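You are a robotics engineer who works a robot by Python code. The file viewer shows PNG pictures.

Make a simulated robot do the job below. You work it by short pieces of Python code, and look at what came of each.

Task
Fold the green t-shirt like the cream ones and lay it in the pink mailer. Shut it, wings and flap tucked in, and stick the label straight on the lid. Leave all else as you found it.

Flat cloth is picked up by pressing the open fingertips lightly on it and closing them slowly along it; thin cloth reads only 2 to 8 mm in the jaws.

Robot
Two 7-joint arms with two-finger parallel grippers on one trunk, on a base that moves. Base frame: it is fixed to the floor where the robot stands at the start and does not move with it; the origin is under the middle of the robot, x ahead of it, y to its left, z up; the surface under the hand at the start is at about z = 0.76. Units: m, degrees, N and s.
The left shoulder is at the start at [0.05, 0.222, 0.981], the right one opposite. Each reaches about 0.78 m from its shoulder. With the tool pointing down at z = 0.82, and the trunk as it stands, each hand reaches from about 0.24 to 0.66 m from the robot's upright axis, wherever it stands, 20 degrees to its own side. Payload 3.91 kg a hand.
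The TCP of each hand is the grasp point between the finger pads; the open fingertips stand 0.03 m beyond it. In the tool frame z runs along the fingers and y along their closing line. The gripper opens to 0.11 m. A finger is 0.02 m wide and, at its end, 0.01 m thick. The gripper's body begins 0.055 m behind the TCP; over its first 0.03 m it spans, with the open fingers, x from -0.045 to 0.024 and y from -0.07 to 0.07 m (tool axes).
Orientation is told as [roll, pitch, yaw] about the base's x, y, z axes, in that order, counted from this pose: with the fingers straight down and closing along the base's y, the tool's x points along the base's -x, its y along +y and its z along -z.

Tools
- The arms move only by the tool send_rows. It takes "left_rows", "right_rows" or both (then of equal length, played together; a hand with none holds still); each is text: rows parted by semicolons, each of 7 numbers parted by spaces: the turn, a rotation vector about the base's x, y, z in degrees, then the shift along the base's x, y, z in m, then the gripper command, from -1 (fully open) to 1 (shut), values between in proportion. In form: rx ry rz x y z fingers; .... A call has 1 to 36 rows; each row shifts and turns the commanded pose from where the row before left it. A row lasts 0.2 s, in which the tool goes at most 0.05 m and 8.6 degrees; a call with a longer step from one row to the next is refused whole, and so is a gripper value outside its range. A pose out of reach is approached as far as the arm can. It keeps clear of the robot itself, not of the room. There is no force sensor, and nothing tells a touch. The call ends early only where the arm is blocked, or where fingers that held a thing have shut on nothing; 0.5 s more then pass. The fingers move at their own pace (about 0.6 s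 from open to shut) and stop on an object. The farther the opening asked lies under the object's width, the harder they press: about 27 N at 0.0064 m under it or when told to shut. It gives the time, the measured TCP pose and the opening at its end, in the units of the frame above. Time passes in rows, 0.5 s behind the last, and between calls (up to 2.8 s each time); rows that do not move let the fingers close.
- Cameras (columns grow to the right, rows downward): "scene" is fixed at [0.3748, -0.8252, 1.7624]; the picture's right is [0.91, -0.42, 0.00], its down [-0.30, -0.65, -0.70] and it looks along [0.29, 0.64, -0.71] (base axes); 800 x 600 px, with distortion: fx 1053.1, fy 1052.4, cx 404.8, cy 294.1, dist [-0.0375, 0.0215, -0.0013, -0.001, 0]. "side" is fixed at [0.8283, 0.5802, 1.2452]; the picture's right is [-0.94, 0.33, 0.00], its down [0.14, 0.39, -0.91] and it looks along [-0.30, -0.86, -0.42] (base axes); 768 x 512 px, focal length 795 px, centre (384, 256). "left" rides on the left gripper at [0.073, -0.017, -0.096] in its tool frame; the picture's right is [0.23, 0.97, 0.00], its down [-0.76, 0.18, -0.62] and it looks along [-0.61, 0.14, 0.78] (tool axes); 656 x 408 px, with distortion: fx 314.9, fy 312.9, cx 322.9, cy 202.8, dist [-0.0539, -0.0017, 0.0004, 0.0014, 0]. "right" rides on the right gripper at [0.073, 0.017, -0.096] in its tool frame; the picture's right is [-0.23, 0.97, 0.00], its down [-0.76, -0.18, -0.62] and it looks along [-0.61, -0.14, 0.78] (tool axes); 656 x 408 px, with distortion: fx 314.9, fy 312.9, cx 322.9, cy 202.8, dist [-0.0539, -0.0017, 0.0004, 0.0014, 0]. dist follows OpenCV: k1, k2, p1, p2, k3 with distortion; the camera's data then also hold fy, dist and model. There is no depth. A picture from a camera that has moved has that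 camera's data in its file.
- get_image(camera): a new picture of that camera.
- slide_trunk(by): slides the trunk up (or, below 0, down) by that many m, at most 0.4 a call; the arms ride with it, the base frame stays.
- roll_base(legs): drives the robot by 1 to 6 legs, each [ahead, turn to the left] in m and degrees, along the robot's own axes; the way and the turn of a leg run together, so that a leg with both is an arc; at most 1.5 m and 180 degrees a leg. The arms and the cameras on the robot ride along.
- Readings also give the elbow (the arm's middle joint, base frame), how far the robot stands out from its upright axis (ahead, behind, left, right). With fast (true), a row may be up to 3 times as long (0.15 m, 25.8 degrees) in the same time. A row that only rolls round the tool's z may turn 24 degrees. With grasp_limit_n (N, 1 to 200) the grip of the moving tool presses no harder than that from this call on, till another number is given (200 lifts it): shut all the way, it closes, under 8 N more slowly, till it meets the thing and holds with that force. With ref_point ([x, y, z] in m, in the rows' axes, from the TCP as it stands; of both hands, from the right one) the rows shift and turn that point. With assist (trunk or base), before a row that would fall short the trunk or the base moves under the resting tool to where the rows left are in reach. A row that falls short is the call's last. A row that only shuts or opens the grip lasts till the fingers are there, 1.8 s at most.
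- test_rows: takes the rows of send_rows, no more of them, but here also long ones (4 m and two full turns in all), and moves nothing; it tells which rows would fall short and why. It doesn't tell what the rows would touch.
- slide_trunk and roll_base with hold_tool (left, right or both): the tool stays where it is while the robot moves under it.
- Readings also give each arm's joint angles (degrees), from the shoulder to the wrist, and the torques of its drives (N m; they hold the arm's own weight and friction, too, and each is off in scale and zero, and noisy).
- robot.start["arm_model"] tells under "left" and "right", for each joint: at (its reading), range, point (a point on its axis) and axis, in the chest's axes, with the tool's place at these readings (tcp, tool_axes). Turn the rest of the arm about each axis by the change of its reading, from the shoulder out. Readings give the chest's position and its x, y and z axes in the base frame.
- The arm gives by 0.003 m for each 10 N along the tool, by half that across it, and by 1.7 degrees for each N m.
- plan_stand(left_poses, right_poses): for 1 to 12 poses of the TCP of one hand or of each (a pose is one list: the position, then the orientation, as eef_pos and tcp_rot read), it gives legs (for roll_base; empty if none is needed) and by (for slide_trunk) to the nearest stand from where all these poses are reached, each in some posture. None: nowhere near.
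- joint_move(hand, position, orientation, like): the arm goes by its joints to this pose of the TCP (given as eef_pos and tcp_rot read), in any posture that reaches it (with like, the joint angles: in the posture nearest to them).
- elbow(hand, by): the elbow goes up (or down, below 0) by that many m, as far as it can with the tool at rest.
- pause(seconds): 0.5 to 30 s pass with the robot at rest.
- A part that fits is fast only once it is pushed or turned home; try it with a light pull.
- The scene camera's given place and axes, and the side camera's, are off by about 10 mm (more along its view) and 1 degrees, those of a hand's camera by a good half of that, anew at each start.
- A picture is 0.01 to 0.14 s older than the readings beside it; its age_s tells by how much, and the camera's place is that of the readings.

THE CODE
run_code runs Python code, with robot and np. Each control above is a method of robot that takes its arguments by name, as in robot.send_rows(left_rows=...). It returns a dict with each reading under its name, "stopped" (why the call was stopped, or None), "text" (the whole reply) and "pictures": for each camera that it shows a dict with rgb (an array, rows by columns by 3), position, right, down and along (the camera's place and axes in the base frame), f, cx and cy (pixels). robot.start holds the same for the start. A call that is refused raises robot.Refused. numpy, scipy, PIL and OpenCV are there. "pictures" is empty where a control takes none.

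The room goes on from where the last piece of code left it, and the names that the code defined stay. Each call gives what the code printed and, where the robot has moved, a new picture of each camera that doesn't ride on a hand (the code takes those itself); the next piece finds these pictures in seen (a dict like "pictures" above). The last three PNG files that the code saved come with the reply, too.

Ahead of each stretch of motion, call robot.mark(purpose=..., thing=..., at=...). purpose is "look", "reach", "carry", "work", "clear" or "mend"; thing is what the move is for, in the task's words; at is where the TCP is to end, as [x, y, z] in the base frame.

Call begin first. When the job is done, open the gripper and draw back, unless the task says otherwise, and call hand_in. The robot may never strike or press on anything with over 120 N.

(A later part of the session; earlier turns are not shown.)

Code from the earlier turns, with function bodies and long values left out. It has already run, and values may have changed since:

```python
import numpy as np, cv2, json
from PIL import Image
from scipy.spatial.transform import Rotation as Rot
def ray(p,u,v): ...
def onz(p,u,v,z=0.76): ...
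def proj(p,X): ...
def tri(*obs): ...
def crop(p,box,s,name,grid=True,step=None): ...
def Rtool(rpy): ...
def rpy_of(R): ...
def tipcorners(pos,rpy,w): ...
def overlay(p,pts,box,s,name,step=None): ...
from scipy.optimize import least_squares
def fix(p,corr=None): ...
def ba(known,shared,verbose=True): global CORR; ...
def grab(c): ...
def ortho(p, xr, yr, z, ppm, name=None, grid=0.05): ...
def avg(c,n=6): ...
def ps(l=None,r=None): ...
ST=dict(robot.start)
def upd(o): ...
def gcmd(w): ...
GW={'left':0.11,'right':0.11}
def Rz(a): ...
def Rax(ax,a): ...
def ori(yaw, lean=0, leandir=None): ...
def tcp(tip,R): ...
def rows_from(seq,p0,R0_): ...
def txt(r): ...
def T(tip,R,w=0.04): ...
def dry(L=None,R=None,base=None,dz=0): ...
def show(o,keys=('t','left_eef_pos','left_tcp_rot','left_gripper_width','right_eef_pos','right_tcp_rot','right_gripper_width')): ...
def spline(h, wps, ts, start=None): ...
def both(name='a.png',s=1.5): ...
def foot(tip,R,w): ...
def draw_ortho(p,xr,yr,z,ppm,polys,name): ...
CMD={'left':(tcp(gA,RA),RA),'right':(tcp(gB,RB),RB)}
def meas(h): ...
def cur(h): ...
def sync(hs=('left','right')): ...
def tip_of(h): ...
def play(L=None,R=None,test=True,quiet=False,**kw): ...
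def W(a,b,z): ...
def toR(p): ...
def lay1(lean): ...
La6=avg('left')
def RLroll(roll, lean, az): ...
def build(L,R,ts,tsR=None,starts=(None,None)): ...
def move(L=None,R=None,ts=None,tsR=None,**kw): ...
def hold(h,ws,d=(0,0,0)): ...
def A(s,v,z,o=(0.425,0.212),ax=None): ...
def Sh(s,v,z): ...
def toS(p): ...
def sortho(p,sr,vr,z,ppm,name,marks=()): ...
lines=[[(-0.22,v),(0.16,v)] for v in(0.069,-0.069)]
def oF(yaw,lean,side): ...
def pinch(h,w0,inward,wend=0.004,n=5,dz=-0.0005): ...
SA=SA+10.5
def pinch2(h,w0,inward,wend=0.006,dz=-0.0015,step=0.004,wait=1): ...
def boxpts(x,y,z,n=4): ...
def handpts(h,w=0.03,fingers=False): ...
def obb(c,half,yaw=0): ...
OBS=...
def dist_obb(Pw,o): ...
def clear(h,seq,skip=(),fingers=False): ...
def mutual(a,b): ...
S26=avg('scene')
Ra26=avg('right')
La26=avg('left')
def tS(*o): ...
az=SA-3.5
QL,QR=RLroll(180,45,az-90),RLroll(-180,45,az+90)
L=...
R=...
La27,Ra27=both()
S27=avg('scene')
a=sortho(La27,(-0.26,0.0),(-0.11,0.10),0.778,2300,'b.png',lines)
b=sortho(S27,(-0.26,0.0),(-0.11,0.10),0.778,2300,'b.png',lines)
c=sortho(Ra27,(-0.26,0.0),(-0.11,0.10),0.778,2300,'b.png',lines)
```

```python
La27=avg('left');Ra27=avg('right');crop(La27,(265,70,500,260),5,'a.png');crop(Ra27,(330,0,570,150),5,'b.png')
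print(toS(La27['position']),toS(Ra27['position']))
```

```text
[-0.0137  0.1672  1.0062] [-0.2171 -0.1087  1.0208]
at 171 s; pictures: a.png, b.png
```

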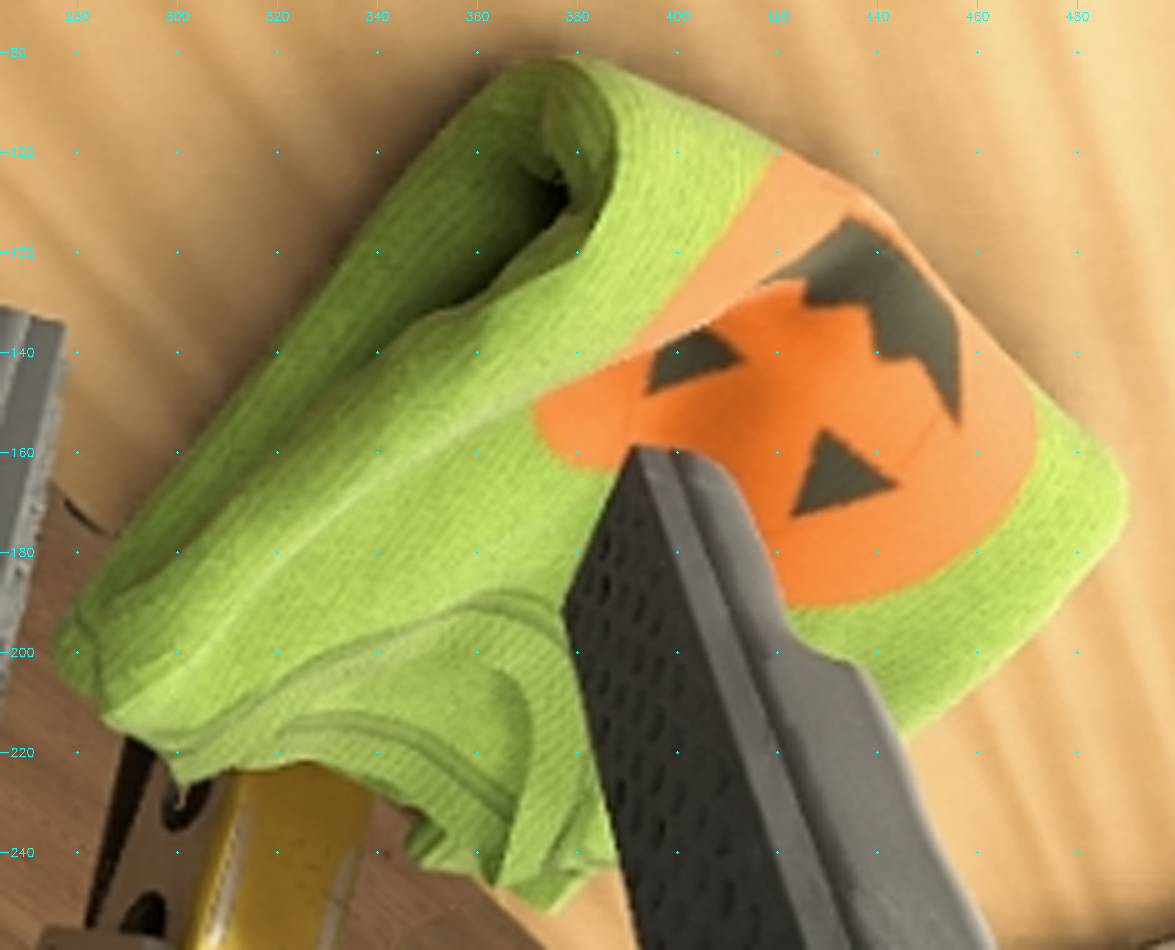

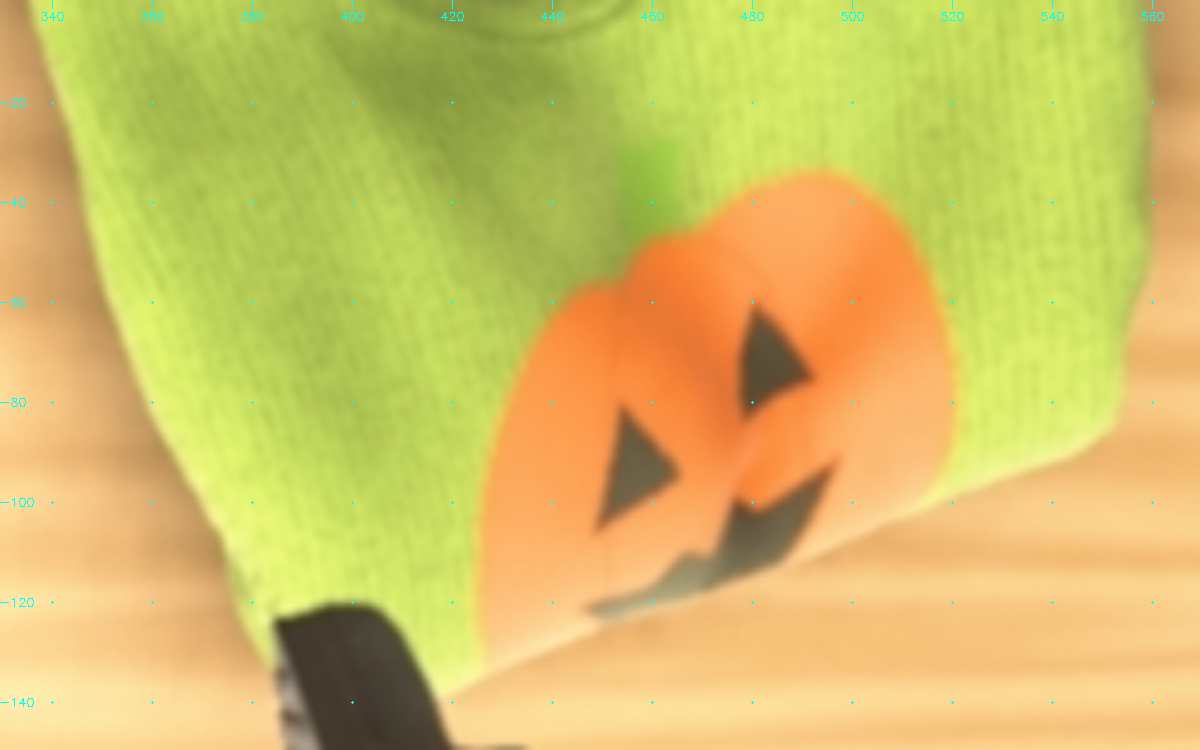

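```python
for n,l,r in[('eyeR apex',(423,173),(454,80)),('eyeR in',(429.5,155.5),(466,94)),('eyeR out',(445,166.5),(448.5,106)),('eyeL apex',(394,148.5),(480.5,60)),('eyeL in',(414,141.5),(478,84)),('mouthR',(456.5,155),(445,121)),('mouthL',(416,127),(497.5,90.5))]:
    print(n,tS((La27,*l),(Ra27,*r)))
for uv in[(377,81),(420,99),(440,110),(470,144),(489,165)]: print(uv,toS(onz(La27,*uv,0.780)))
print('neckL',toS(onz(La27,301,227,0.778)),'neckR',toS(onz(La27,364,248,0.778)),'hemR',toS(onz(La27,375,252,0.766)),'hemL',toS(onz(La27,277,203,0.766)))
```

```text
eyeR apex (array([-0.1068, -0.02  ,  0.7928]), [0.0009, 0.0009])
eyeR in (array([-0.0903, -0.013 ,  0.7912]), [0.0006, 0.0006])
eyeR out (array([-0.0909, -0.0302,  0.7967]), [0.0008, 0.0008])
eyeL apex (array([-0.1041,  0.0103,  0.7762]), [0.001, 0.001])
eyeL in (array([-0.0885,  0.0022,  0.7815]), [0.0008, 0.0008])
mouthR (array([-0.078 , -0.0344,  0.793 ]), [0.001, 0.001])
mouthL (array([-0.0763,  0.014 ,  0.7857]), [0.0004, 0.0004])
(377, 81) [-0.061   0.0637  0.78  ]
(420, 99) [-0.0566  0.0239  0.78  ]
(440, 110) [-0.0561  0.0019  0.78  ]
(470, 144) [-0.0679 -0.0485  0.78  ]
(489, 165) [-0.0763 -0.0861  0.78  ]
neckL [-0.2281  0.0418  0.778 ] neckR [-0.2322 -0.044   0.778 ] hemR [-0.2451 -0.0735  0.766 ] hemL [-0.2163  0.0747  0.766 ]
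at 171 s; pictures: none, as the robot has not moved
```

```python
AM=robot.start['arm_model']
def fk(h,q):
    m=AM[h];R=np.eye(3);t=np.zeros(3);pts=[];axs=[]
    for i in range(7):
        p=R@np.array(m['point'][i])+t;a=R@np.array(m['axis'][i]);a/=np.linalg.norm(a);pts.append(p);axs.append(a)
        Q=Rot.from_rotvec(a*np.radians(q[i]-m['at'][i])).as_matrix();R=Q@R;t=Q@(t-p)+p
    return R@np.array(m['tcp'])+t,R@np.array(m['tool_axes']).T,np.array(pts),np.array(axs)
def chest(base=None,z=None):
    b=base or ST['robot x, y, heading'];return np.array([b[0],b[1],z or ST['chest position'][2]]),Rz(b[2])
def ik(h,p,R,q0,base=None,z=None,wq=0.002):
    c,M=chest(base,z);pl=M.T@(np.array(p)-c);Rl=M.T@R;rg=np.array(AM[h]['range']);q0=np.clip(np.array(q0,float),rg[:,0]+2.01,rg[:,1]-2.01)
    def res(q):
        a,B,_,_=fk(h,q);return np.concatenate([(a-pl)*1000,np.degrees(Rot.from_matrix(B@Rl.T).as_rotvec())*2,(q-q0)*wq])
    o=least_squares(res,q0,bounds=(rg[:,0]+2,rg[:,1]-2));r=res(o.x)
    return o.x,float(np.linalg.norm(r[:6])),(M@fk(h,o.x)[2].T).T+c
for h in('left','right'):
    a,B,pts,_=fk(h,ST[h+'_joint angles']);c,M=chest();print(M@a+c,ST[h+'_eef_pos'],M@pts[3]+c,ST[h+'_elbow'])
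# wheels from the left camera's picture at the first lay
crop(La6,(0,0,200,240),5,'a.png')
```

```text
[0.4371 0.3631 0.9214] [0.4369, 0.3635, 0.9212] [0.2649 0.5975 0.9981] [0.265, 0.598, 0.998]
[0.4739 0.1175 0.9209] [0.4741, 0.1179, 0.9212] [ 0.5276 -0.1893  1.0679] [0.527, -0.189, 1.068]
at 171 s; pictures: a.png
```

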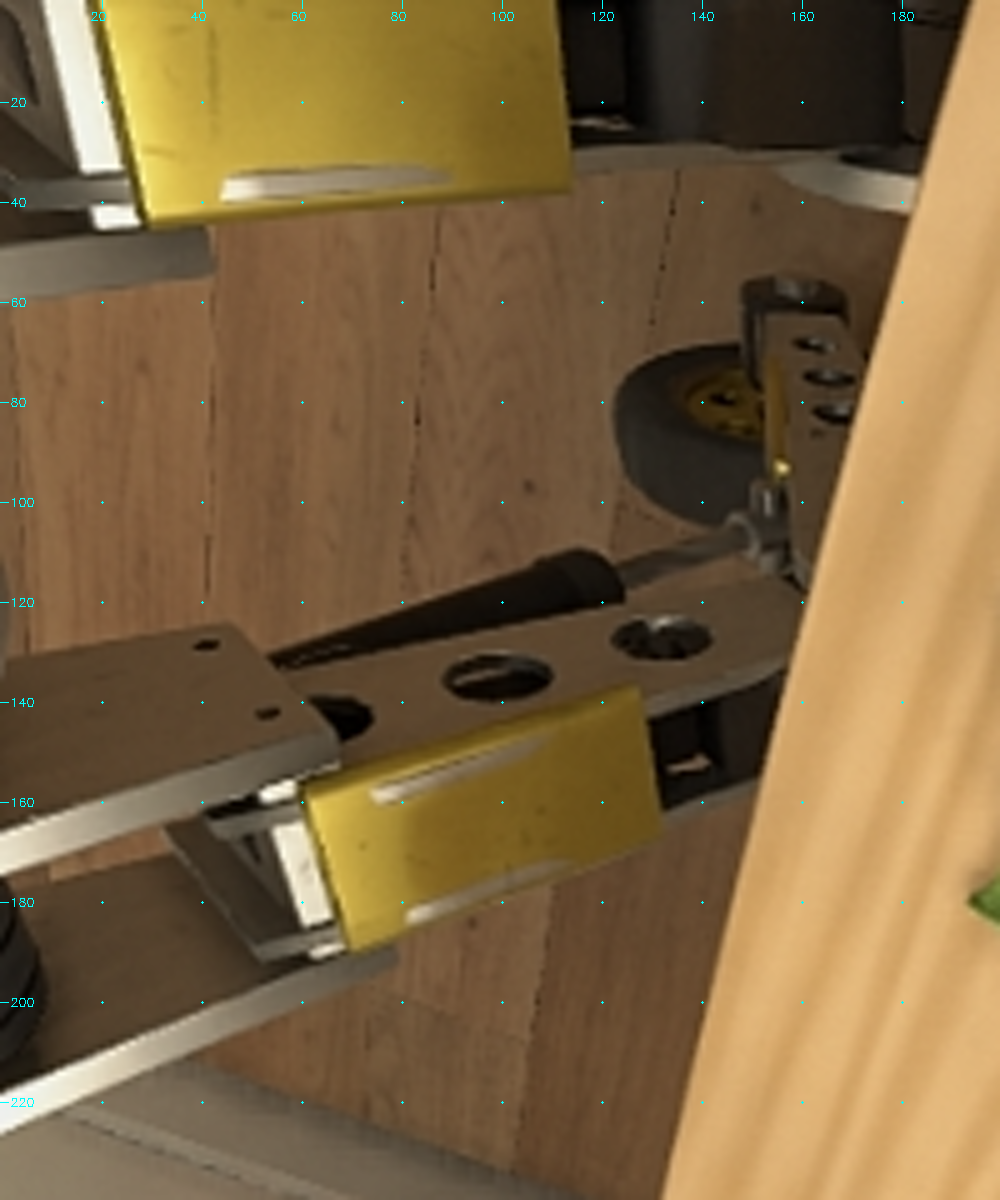

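```python
HG=np.array([0.853,0,0.823]);YC={'left':-0.004,'right':-0.232};SG={'left':1,'right':-1}
def lidf(th):
    t=np.radians(th);return np.array([-np.sin(t),0,np.cos(t)]),np.array([-np.cos(t),0,-np.sin(t)])
def wingpose(h,th,ph,d=0.185,dep=0.035,cam=-1,tilt=0):
    u,n=lidf(th);f=np.radians(ph);w=np.cos(f)*np.array([0,SG[h],0])+np.sin(f)*n
    tip=HG+[0,YC[h],0]+u*d+w*dep
    z=-u*np.cos(np.radians(tilt))-w*np.sin(np.radians(tilt));x=cam*(w-z*(w@z));x/=np.linalg.norm(x)
    return tip,np.stack([x,np.cross(z,x),z],1)
b2=(0.185,0.11,-12)
for h,seeds in(('left',[[110,20,-100,80,70,-40,90],[110,20,-100,80,-70,40,-90]]),('right',[[110,20,-100,80,-70,40,-10]])):
  for cam in(-1,1):
    for q in seeds:
        print(h,'cam',cam)
        for th,ph in((45,0),(45,50),(45,95),(70,95)):
            tp,Q=wingpose(h,th,ph,cam=cam);q,e,pts=ik(h,tcp(tp,Q),Q,q,b2);print('  ',th,ph,np.round(q),round(e,1),'elbow',np.round(pts[3],2))
```

```text
left cam -1
   45 0 [  74.   13.  -70.  101.   30. -106.  170.] 0.0 elbow [0.57 0.31 1.02]
   45 50 [  33.  -21.  -30.  102.  -32. -105.  170.] 0.0 elbow [0.42 0.17 0.88]
   45 95 [ 21. -21. -21. 114. -16. -86. 170.] 82.6 elbow [0.37 0.18 0.85]
   70 95 [-11. -21. -21. 112. -11. -29. 170.] 63.9 elbow [0.22 0.21 0.83]
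left cam -1
   45 0 [ 111.   13. -112.  101. -118.   78.   16.] 0.0 elbow [0.56 0.3  1.2 ]
   45 50 [ 102.   12. -105.  102. -125.   86.   66.] 0.0 elbow [0.57 0.3  1.16]
   45 95 [  93.    8.  -96.   97. -132.   93.  107.] 0.0 elbow [0.58 0.28 1.12]
   70 95 [  83.   -2. -118.  100. -162.  104.  129.] 0.0 elbow [0.56 0.23 1.06]
left cam 1
   45 0 [ 124.    5. -127.  101.   72.  -64.   22.] 0.0 elbow [0.53 0.28 1.26]
   45 50 [ 117.    5. -121.  102.   67.  -72.   75.] 0.0 elbow [0.55 0.27 1.23]
   45 95 [ 110.    4. -115.   97.   63.  -78.  117.] 0.0 elbow [0.56 0.26 1.2 ]
   70 95 [  98.  -11. -131.  100.   36.  -96.  146.] 0.0 elbow [0.55 0.19 1.13]
left cam 1
   45 0 [ 130.    1. -133.  101. -103.   57. -155.] 0.0 elbow [0.51 0.26 1.28]
   45 50 [ 124.    1. -128.  102. -108.   64. -102.] 0.0 elbow [0.53 0.25 1.26]
   45 95 [ 118.   -1. -123.   97. -110.   69.  -59.] 0.0 elbow [0.54 0.24 1.23]
   70 95 [ 104.  -18. -138.  100. -136.   90.  -27.] 0.0 elbow [0.53 0.16 1.16]
right cam -1
   45 0 [ 115.   55. -122.  100. -109.   40.  -45.] 0.0 elbow [ 0.31 -0.38  1.17]
   45 50 [ 108.   58. -115.  106. -117.   44.   10.] 0.0 elbow [ 0.3  -0.39  1.15]
   45 95 [ 101.   58. -106.  109. -123.   49.   59.] 0.0 elbow [ 0.31 -0.39  1.13]
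   70 95 [   2.   30.   -9.  117. -162.   42.   19.] 0.0 elbow [ 0.19 -0.27  0.84]
right cam 1
   45 0 [  95.   58.  -95.  100. -114.   51.  129.] 0.0 elbow [ 0.31 -0.39  1.11]
   45 50 [  54.   52.  -45.  106. -129.   70.  170.] 0.0 elbow [ 0.3  -0.37  1.  ]
   45 95 [  34.    4.    7.  109. -162.   99.  170.] 10.7 elbow [ 0.36 -0.18  0.86]
   70 95 [   4.   -4.   13.  117. -154.   56.  156.] 0.0 elbow [ 0.23 -0.11  0.81]
at 171 s; pictures: none, as the robot has not moved
```

```python
ya=SA-4.5;ua=Rz(ya)@np.array([1.,0,0])
RP=ori(ya-90,12,ya+180)
pP=Sh(-0.078,-0.015,0.7655)
L=[T(W(0.37,0.26,0.93),ori(-105),0.05),T(W(0.39,0.36,0.97),ori(-50),0.05)]
R=[T(Sh(-0.10,-0.07,0.865),ori(ya-50,6,ya+180),0.046),T(pP+ua*0.003+[0,0,0.048],RP,0.044),T(pP+ua*0.001+[0,0,0.015],RP,0.043),T(pP,RP,0.042)]
a,b=build(L,R,[5,13],[7,13,17,21]);mutual(a,b);clear('right',b)
robot.mark(purpose='reach',thing='folded green t-shirt',at=R[-1][0].tolist())
o=play(a,b)
Ra28=avg('right');S28=avg('scene');Image.fromarray(cv2.resize(Ra28['rgb'],None,fx=1.6,fy=1.6)).save('a.png');crop(S28,(10,170,230,350),5,'b.png')
```

```text
hands apart 0.132 0
right {'table': (0.074, 21), 'printer': (0.222, 21), 'label': (0.199, 21), 'box': (0.184, 0), 'lid': (0.309, 5), 'stack': (0.172, 0)}
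left tip [0.4229 0.5759 0.9709] err mm [ 1.2 -0.1  0.9] deg [-0.2  0.4  0.1] w 0.0498 q [76.8, 71.3, -57.0, 107.4, 92.4, -111.0, -30.3]
right tip [0.4934 0.2478 0.7667] err mm [0.7 0.9 1.2] deg [-0.1 -0.   0.2] w 0.044 q [72.3, 8.5, -90.8, 85.0, -95.9, 88.9, -18.3]
t 175.3 stopped None chest z 1.1029
at 176 s; pictures: scene, side, a.png, b.png
```

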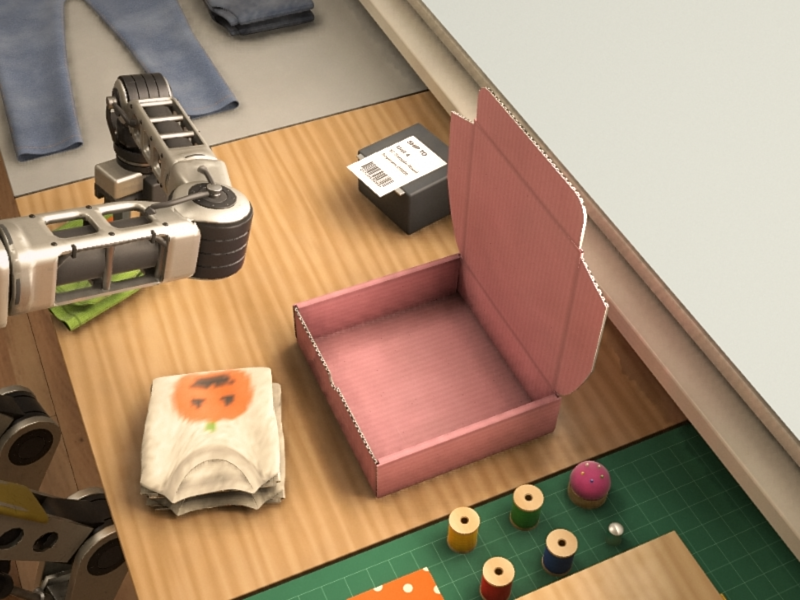

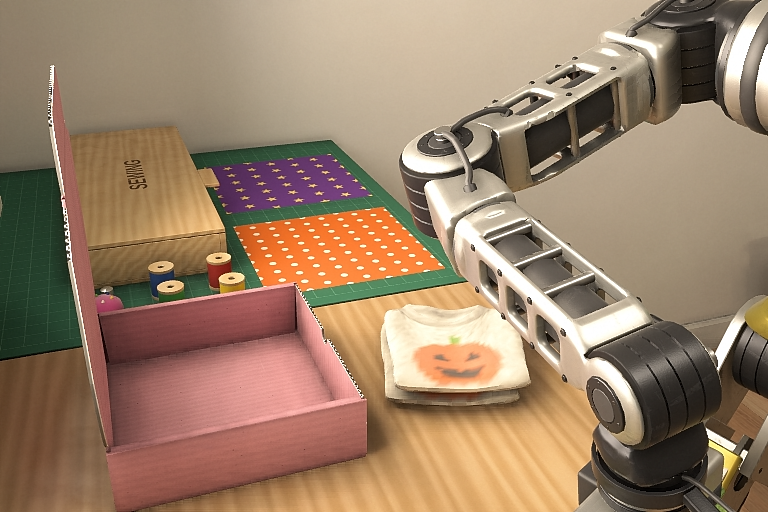

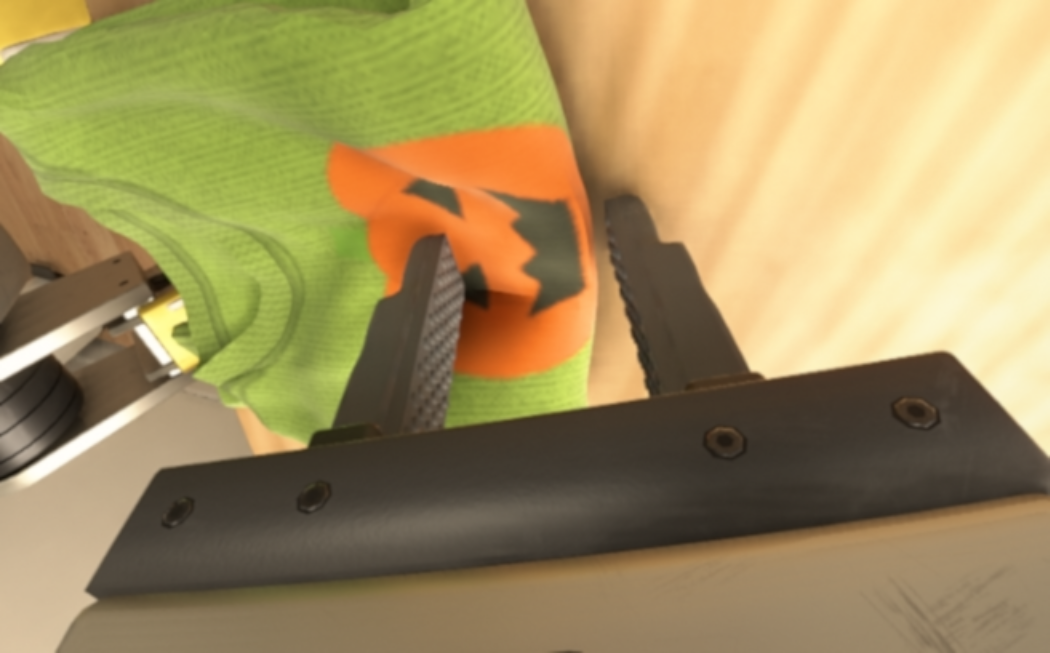

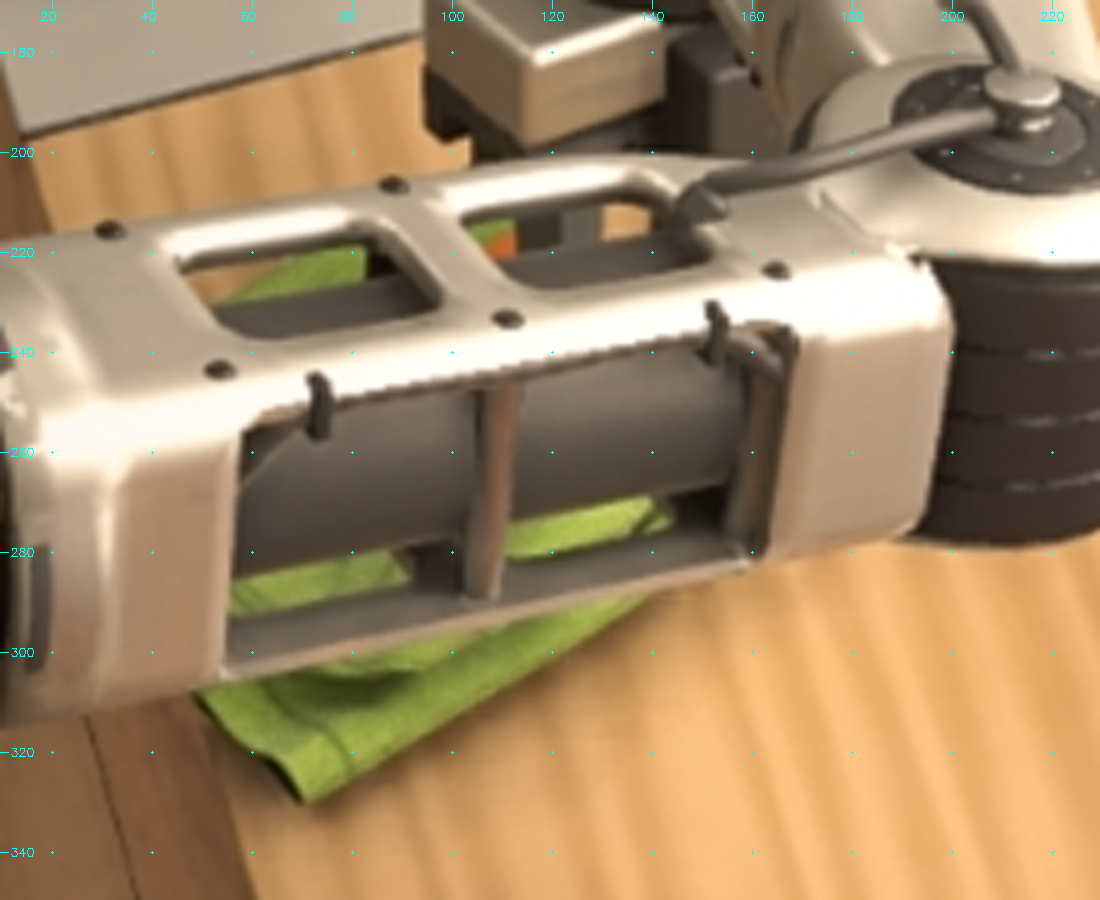

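```python
import inspect
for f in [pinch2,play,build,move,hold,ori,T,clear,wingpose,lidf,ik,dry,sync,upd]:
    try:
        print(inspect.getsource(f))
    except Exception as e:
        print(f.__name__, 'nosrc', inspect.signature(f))
print(CMD, GW)
pl,pr=both('a')
```

```text
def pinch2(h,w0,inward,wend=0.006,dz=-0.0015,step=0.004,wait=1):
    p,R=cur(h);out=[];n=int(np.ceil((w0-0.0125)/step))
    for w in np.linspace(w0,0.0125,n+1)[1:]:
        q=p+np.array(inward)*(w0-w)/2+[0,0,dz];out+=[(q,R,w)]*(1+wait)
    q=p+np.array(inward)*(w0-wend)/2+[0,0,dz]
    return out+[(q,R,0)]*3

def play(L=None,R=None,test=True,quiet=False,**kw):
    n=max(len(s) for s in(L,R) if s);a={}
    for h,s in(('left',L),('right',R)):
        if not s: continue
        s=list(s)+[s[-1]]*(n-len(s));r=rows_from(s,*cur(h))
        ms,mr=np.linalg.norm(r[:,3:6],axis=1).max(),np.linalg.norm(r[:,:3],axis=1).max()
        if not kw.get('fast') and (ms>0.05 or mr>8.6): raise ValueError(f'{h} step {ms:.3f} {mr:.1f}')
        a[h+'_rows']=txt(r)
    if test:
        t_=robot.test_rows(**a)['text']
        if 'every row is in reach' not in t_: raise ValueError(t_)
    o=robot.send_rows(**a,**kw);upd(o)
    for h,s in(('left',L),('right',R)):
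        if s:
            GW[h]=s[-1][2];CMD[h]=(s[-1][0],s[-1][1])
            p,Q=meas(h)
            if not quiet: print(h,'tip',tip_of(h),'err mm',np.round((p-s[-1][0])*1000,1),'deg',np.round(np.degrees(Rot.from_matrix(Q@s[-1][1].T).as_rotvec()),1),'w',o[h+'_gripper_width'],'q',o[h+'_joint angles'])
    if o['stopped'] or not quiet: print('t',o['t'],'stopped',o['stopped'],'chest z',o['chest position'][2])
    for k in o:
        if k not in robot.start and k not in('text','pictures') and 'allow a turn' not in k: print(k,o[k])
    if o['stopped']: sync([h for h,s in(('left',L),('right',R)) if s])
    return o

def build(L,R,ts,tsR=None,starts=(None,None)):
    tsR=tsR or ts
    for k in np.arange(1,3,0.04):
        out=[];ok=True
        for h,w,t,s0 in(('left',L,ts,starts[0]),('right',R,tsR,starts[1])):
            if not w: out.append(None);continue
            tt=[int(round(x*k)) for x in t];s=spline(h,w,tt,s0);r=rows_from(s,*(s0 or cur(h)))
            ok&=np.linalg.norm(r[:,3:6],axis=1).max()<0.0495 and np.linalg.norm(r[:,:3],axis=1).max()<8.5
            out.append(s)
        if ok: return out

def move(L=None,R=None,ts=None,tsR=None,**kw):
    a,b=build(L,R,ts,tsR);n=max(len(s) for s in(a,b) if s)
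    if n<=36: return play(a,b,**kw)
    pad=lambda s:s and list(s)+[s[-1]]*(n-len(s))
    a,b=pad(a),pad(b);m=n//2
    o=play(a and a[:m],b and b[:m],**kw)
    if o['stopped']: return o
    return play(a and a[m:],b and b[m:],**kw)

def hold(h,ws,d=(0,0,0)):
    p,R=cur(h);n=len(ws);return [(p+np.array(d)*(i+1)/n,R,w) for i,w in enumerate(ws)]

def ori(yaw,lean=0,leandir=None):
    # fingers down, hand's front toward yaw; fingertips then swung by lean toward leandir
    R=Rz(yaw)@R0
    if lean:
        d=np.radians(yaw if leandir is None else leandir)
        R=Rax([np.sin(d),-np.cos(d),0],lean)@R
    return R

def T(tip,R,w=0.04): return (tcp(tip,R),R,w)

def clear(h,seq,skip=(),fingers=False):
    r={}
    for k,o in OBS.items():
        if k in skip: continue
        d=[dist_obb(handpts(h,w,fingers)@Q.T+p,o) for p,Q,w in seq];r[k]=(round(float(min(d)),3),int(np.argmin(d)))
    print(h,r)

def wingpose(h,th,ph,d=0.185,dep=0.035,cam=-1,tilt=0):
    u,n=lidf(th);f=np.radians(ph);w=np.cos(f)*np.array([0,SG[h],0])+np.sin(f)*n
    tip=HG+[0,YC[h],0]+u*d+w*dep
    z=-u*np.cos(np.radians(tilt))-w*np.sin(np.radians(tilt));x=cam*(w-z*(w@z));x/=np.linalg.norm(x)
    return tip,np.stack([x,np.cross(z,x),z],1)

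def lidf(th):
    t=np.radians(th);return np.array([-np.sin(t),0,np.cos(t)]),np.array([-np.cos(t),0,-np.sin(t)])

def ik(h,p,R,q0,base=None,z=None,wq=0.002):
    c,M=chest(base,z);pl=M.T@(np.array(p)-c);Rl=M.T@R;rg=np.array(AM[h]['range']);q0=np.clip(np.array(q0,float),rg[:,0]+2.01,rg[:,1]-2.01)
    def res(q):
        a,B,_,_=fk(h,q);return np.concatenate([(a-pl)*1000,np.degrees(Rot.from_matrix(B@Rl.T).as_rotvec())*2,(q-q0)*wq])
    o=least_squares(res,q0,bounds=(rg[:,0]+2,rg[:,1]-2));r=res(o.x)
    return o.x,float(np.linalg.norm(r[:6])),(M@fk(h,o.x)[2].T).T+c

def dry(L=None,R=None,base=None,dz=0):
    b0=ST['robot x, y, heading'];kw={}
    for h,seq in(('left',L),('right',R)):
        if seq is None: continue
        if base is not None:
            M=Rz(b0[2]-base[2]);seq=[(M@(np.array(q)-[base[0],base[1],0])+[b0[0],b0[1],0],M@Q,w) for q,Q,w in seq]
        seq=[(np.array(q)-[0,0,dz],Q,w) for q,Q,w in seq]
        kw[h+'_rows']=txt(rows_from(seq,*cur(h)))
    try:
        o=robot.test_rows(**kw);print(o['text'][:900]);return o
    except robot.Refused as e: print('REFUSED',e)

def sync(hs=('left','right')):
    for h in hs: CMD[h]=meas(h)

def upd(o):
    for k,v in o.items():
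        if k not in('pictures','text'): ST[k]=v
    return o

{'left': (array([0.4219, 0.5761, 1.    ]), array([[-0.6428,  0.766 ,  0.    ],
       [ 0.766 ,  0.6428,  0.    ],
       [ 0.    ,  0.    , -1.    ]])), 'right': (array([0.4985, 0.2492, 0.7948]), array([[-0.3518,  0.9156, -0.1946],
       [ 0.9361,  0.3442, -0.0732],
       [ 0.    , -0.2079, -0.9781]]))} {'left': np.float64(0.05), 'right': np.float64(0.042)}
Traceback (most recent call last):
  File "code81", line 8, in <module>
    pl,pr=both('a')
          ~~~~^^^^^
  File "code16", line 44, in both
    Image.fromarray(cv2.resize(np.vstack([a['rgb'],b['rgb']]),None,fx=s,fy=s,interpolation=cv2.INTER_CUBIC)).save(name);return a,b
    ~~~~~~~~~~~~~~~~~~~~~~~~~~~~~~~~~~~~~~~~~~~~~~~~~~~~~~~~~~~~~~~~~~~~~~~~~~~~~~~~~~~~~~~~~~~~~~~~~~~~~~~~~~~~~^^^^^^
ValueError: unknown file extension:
at 176 s; pictures: none, as the robot has not moved
```

```python
pl,pr=both('a.png')
ps=grab('scene');pd=grab('side')
Image.fromarray(ps['rgb']).save('b.png');Image.fromarray(pd['rgb']).save('c.png')
print(ua,ya)
print(OBS)
```

```text
[0.9361 0.3518 0.    ] 20.6
{'table': (array([0.68, 0.  , 0.71]), array([0.325 , 1.5   , 0.0505]), array([[1., 0., 0.],
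       [0., 1., 0.],
       [0., 0., 1.]])), 'printer': (array([0.885, 0.197, 0.797]), array([0.066, 0.059, 0.038]), array([[ 0.9724, -0.2334,  0.    ],
       [ 0.2334,  0.9724,  0.    ],
       [ 0.    ,  0.    ,  1.    ]])), 'label': (array([0.848, 0.188, 0.835]), array([0.06 , 0.04 , 0.002]), array([[ 0.9724, -0.2334,  0.    ],
       [ 0.2334,  0.9724,  0.    ],
       [ 0.    ,  0.    ,  1.    ]])), 'box': (array([ 0.74 , -0.117,  0.792]), array([0.114, 0.127, 0.032]), array([[1., 0., 0.],
       [0., 1., 0.],
       [0., 0., 1.]])), 'lid': (array([ 0.854, -0.117,  0.96 ]), array([0.003, 0.178, 0.137]), array([[1., 0., 0.],
       [0., 1., 0.],
       [0., 0., 1.]])), 'stack': (array([ 0.483, -0.102,  0.778]), array([0.075, 0.092, 0.02 ]), array([[ 0.9563,  0.2924,  0.    ],
       [-0.2924,  0.9563, -0.    ],
       [-0.    ,  0.    ,  1.    ]]))}
at 176 s; pictures: a.png, b.png, c.png
```

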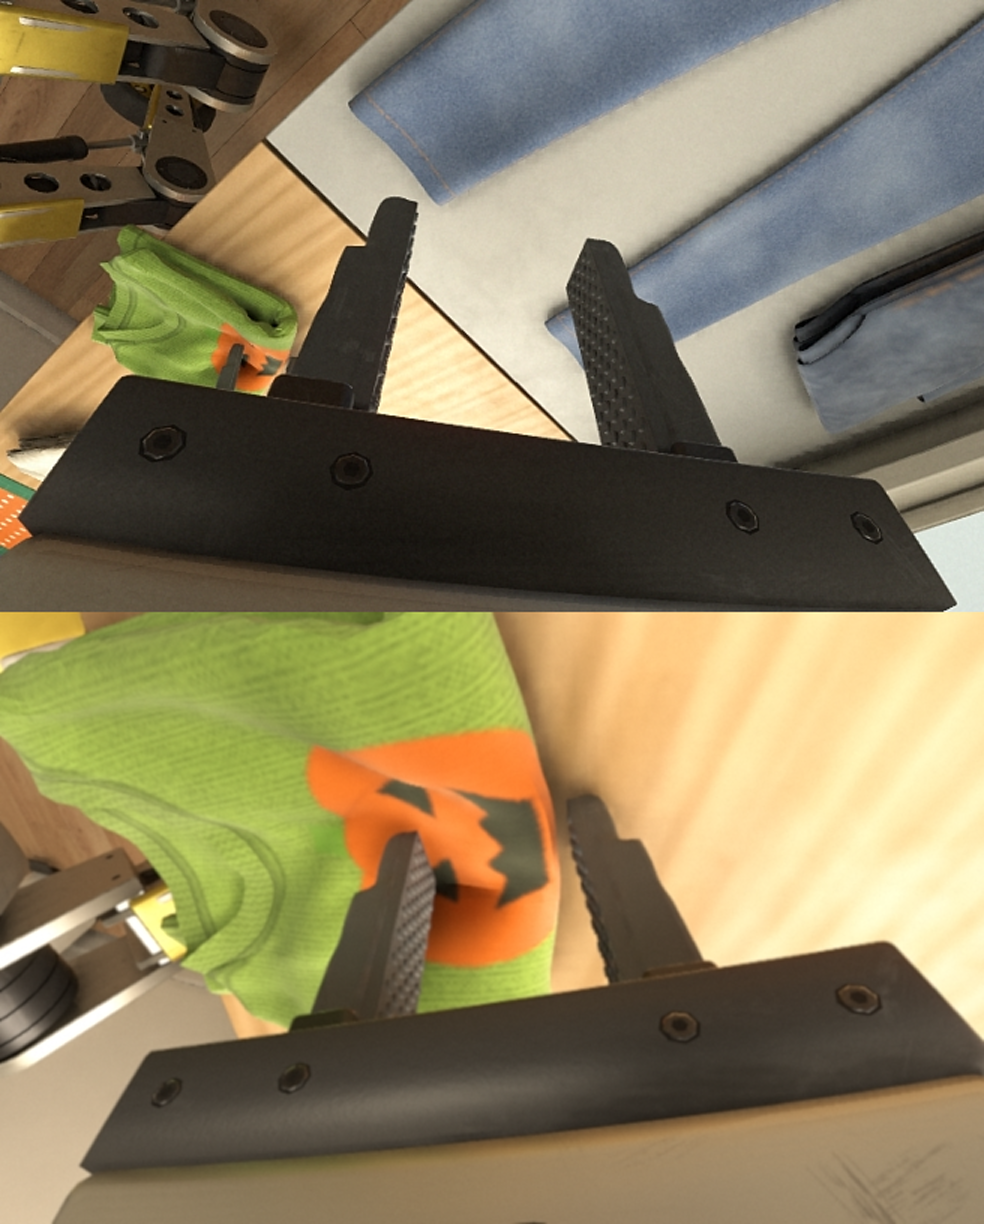

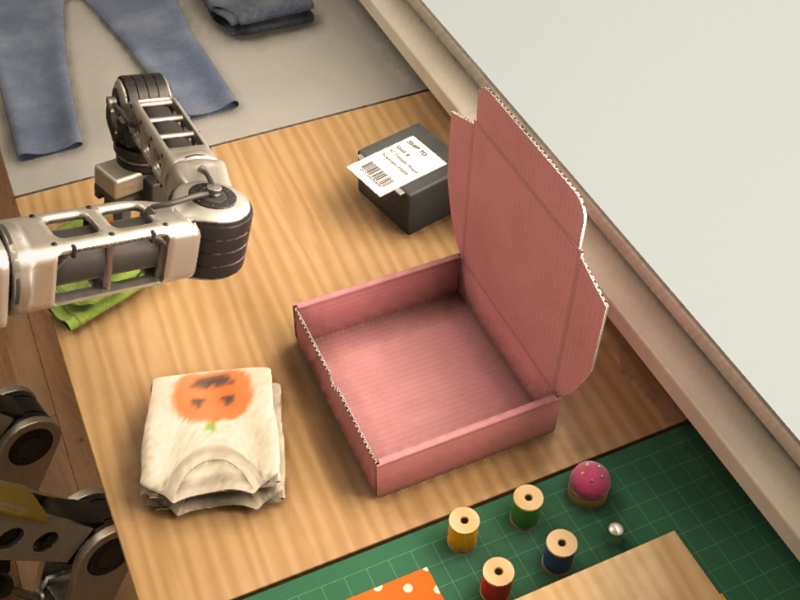

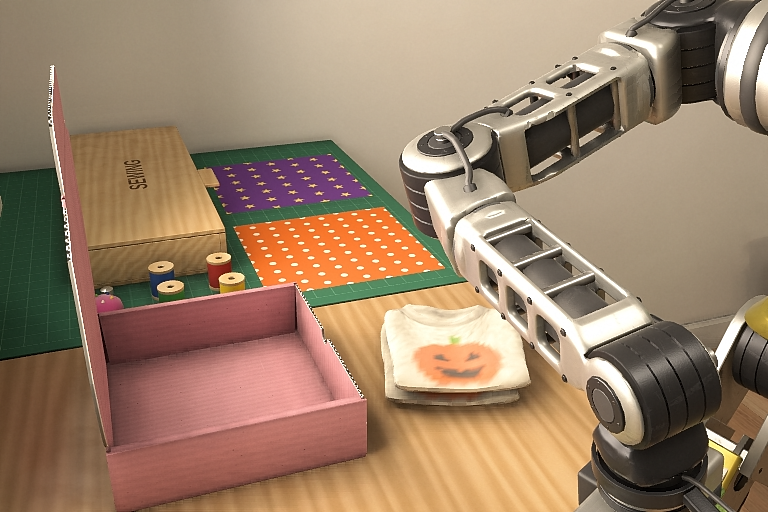

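```python
p,R=cur('right');seq=[]
ws=np.linspace(0.042,0.0125,9)[1:]
for i,w in enumerate(ws):
    q=p-ua*(0.042-w)/2+[0,0,-0.001-0.003*(i+1)/len(ws)]
    seq+=[(q,R,w)]
q=p-ua*(0.042-0.01)/2+[0,0,-0.004]
seq+=[(q,R,0)]*3
robot.mark(purpose='reach',thing='green t-shirt',at=[float(x) for x in q])
o=play(None,seq,test=False)
pl,pr=both('a.png')
```

```text
right tip [0.4797 0.2428 0.767 ] err mm [2.  1.2 5.6] deg [ 0.4 -0.1 -0.2] w 0.0082 q [71.8, 9.8, -91.0, 89.0, -96.4, 88.5, -15.2]
t 177.8 stopped None chest z 1.1029
at 178 s; pictures: scene, side, a.png
```

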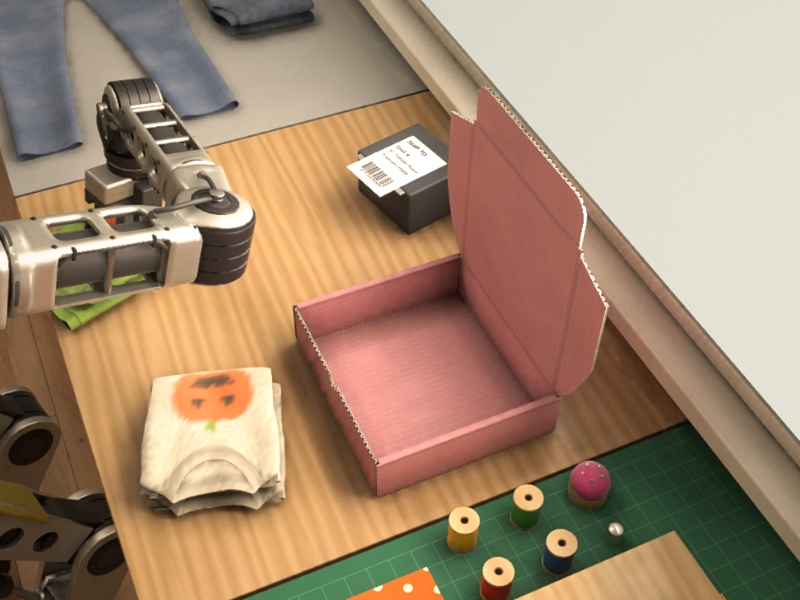

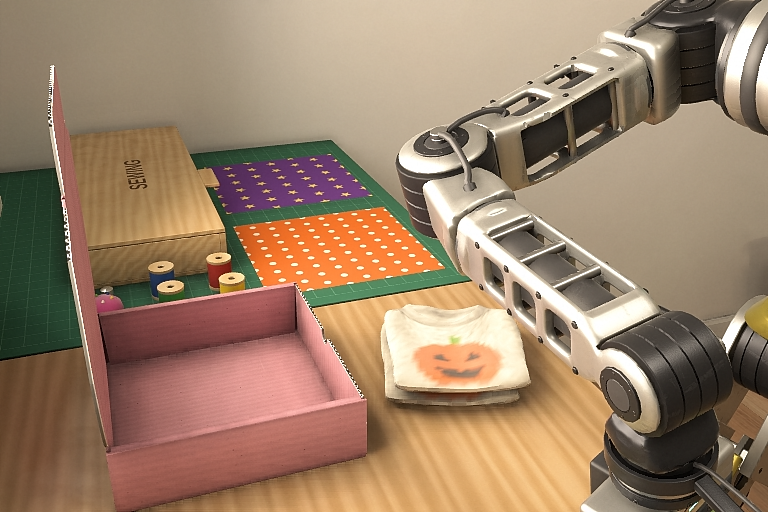

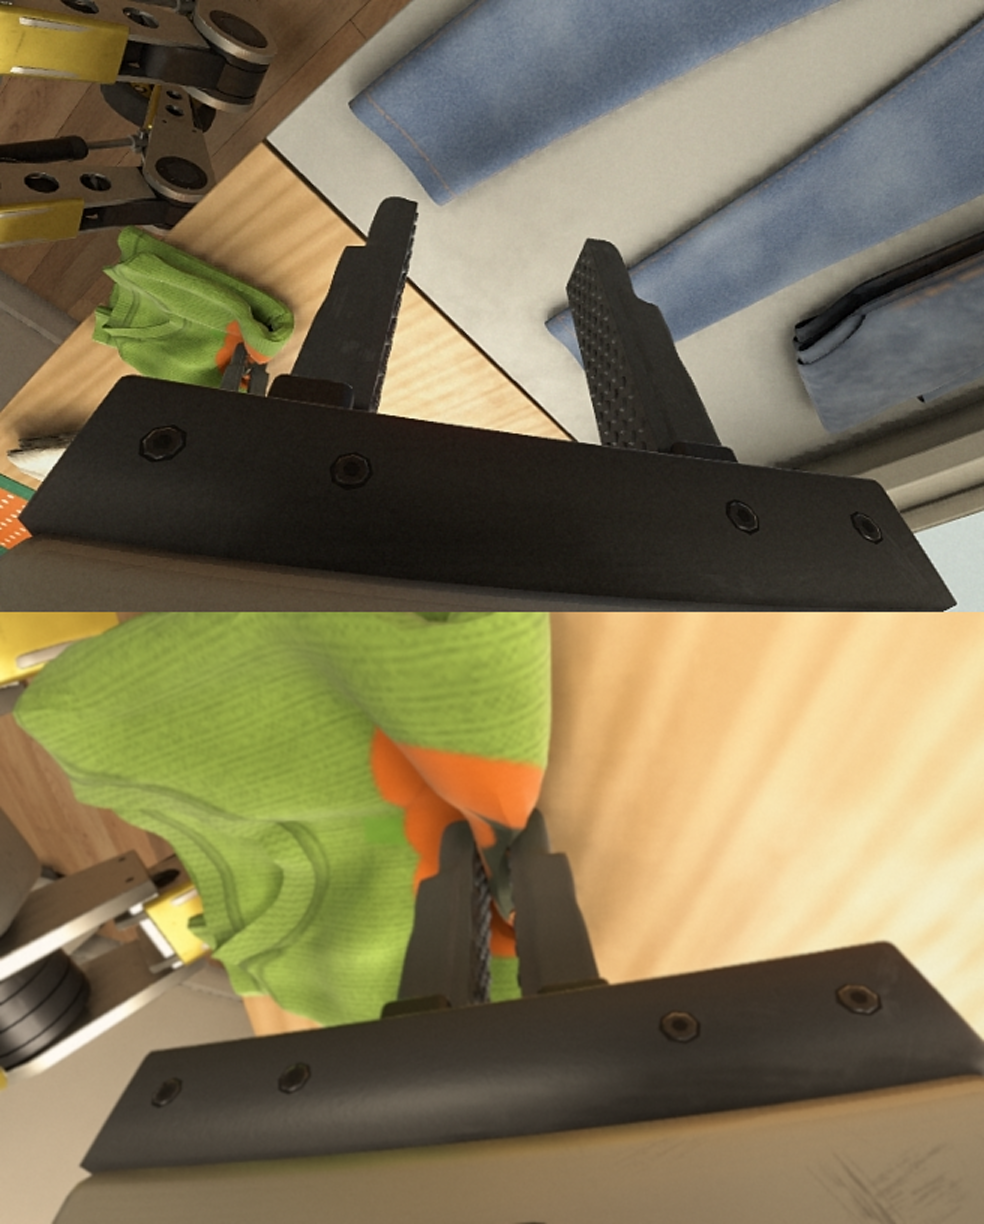

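```python
print(ST['t'],ST['robot x, y, heading'],ST['right_gripper_width'],tip_of('right'),CMD['right'][0],GW)
pl,pr=both('a.png')
crop(pl,(40,120,260,290),4,'b.png')
R=cur('right')[1]
# candidates for the laying pose
for base,z in [(None,None)]:
  for tip,yaw,lean,ld in [((0.735,-0.19,0.98),90,0,0),((0.735,-0.19,0.915),90,10,-90),((0.735,-0.06,0.79),90,20,-90),((0.735,-0.06,0.78),90,0,-90)]:
    Rr=ori(yaw-90,lean,ld)
    q,e,J=ik('right',tcp(np.array(tip),Rr),Rr,ST['right_joint angles'])
    print(tip,lean,np.round(q),round(e,2))
```

```text
177.8 [0.1447, 0.1235, 15.7] 0.0082 [0.4797 0.2428 0.767 ] [0.4835 0.2436 0.7908] {'left': np.float64(0.05), 'right': 0}
(0.735, -0.19, 0.98) 0 [  96.   62.  -79.   69.  -93.  106. -157.] 0.0
(0.735, -0.19, 0.915) 10 [  92.   61.  -88.   75.  -99.   99. -152.] 0.0
(0.735, -0.06, 0.79) 20 [  84.   39. -102.   70. -102.   89. -131.] 0.0
(0.735, -0.06, 0.78) 0 [  77.   49.  -89.   73.  -96.   79. -140.] 0.0
at 181 s; pictures: a.png, b.png
```

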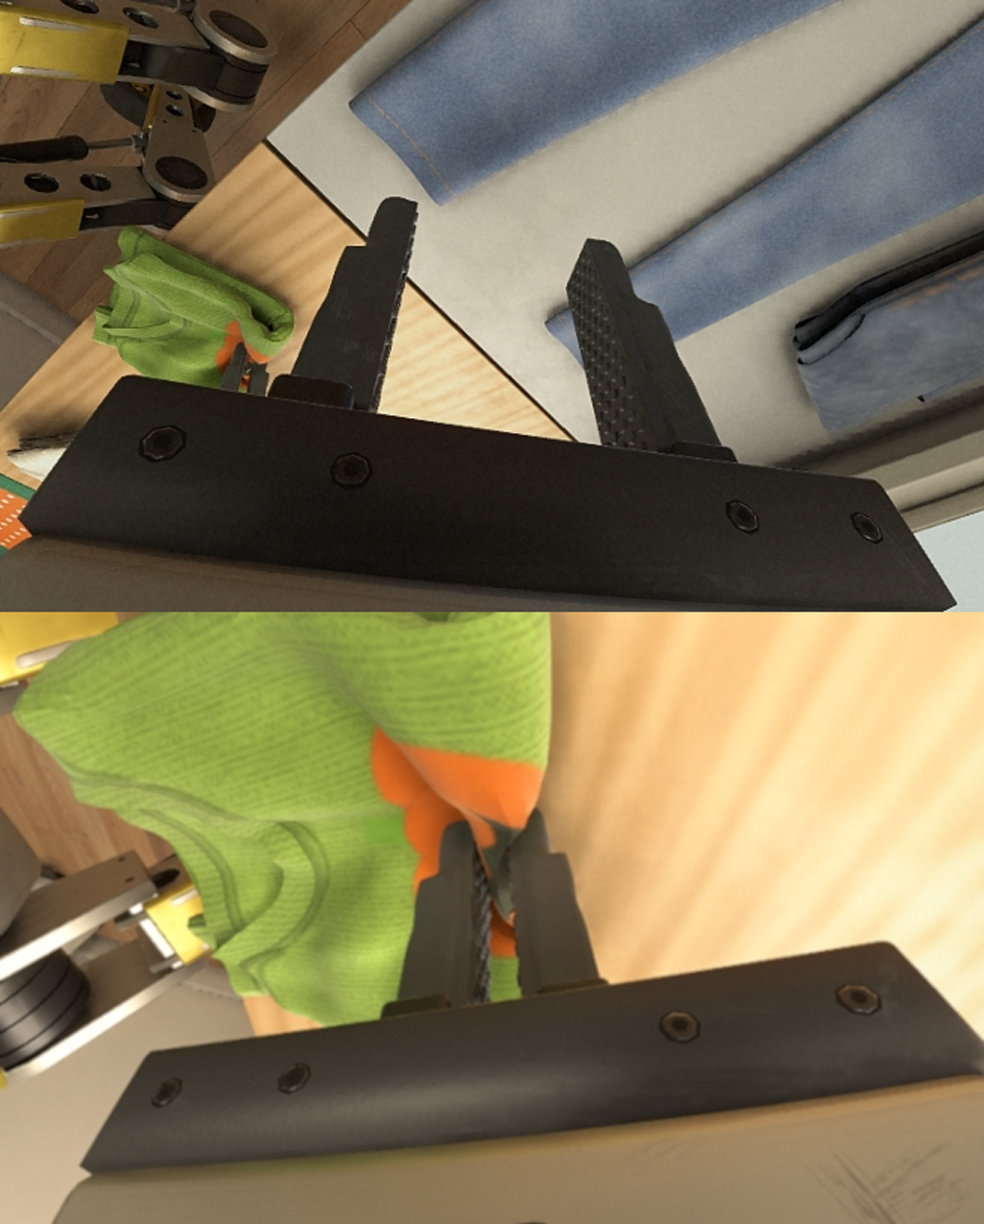

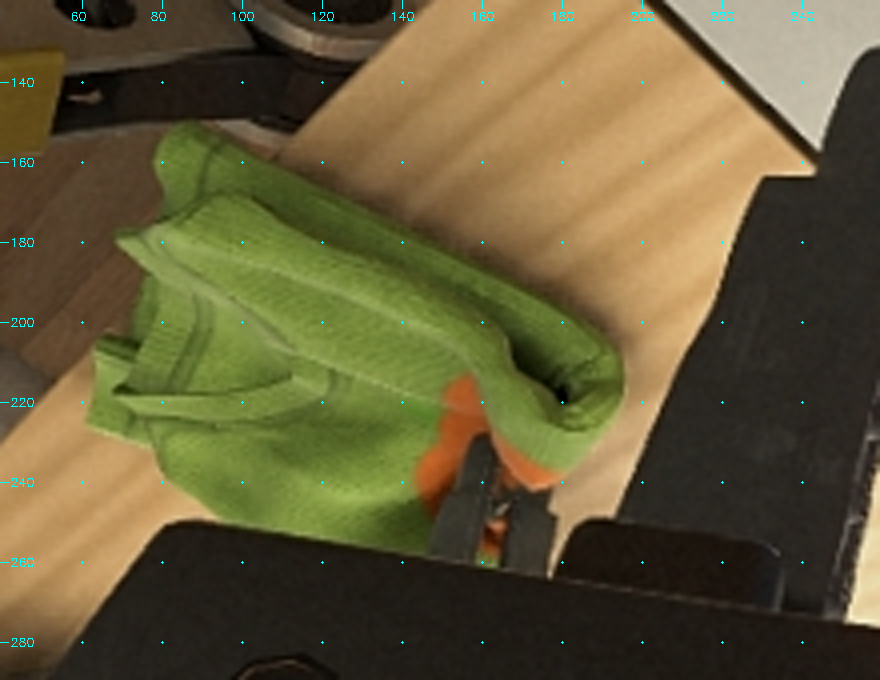

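```python
print(AM['right']['range'])
w1=T(np.array([0.476,0.240,0.83]),ori(ya-90,8,ya+180),0)
w2=T(np.array([0.49,0.215,0.93]),ori(ya-85,2,ya+180),0)
w3=T(np.array([0.54,0.14,1.0]),ori(-50),0)
a,b=build(None,[w1,w2,w3],[4,8,12])
clear('right',b);print(len(b),min(mutual(cur('left')+(0.05,),x) for x in b) if False else '')
robot.mark(purpose='carry',thing='green t-shirt',at=[0.735,-0.06,0.81])
o=play(None,b)
pl,pr=both('a.png')
```

```text
[[-66.0, 170.0], [-23.0, 147.0], [-147.0, 147.0], [2.0, 144.0], [-164.0, 164.0], [-115.0, 115.0], [-172.0, 172.0]]
right {'table': (0.081, 0), 'printer': (0.239, 0), 'label': (0.215, 0), 'box': (0.226, 0), 'lid': (0.264, 11), 'stack': (0.205, 0)}
12 
right tip [0.5411 0.1395 1.0012] err mm [ 1.2 -0.6  1.2] deg [0.2 0.1 0. ] w 0.007 q [103.2, 32.3, -82.3, 107.3, -74.6, 100.3, -37.0]
t 184.2 stopped None chest z 1.1011
at 184 s; pictures: scene, side, a.png
```

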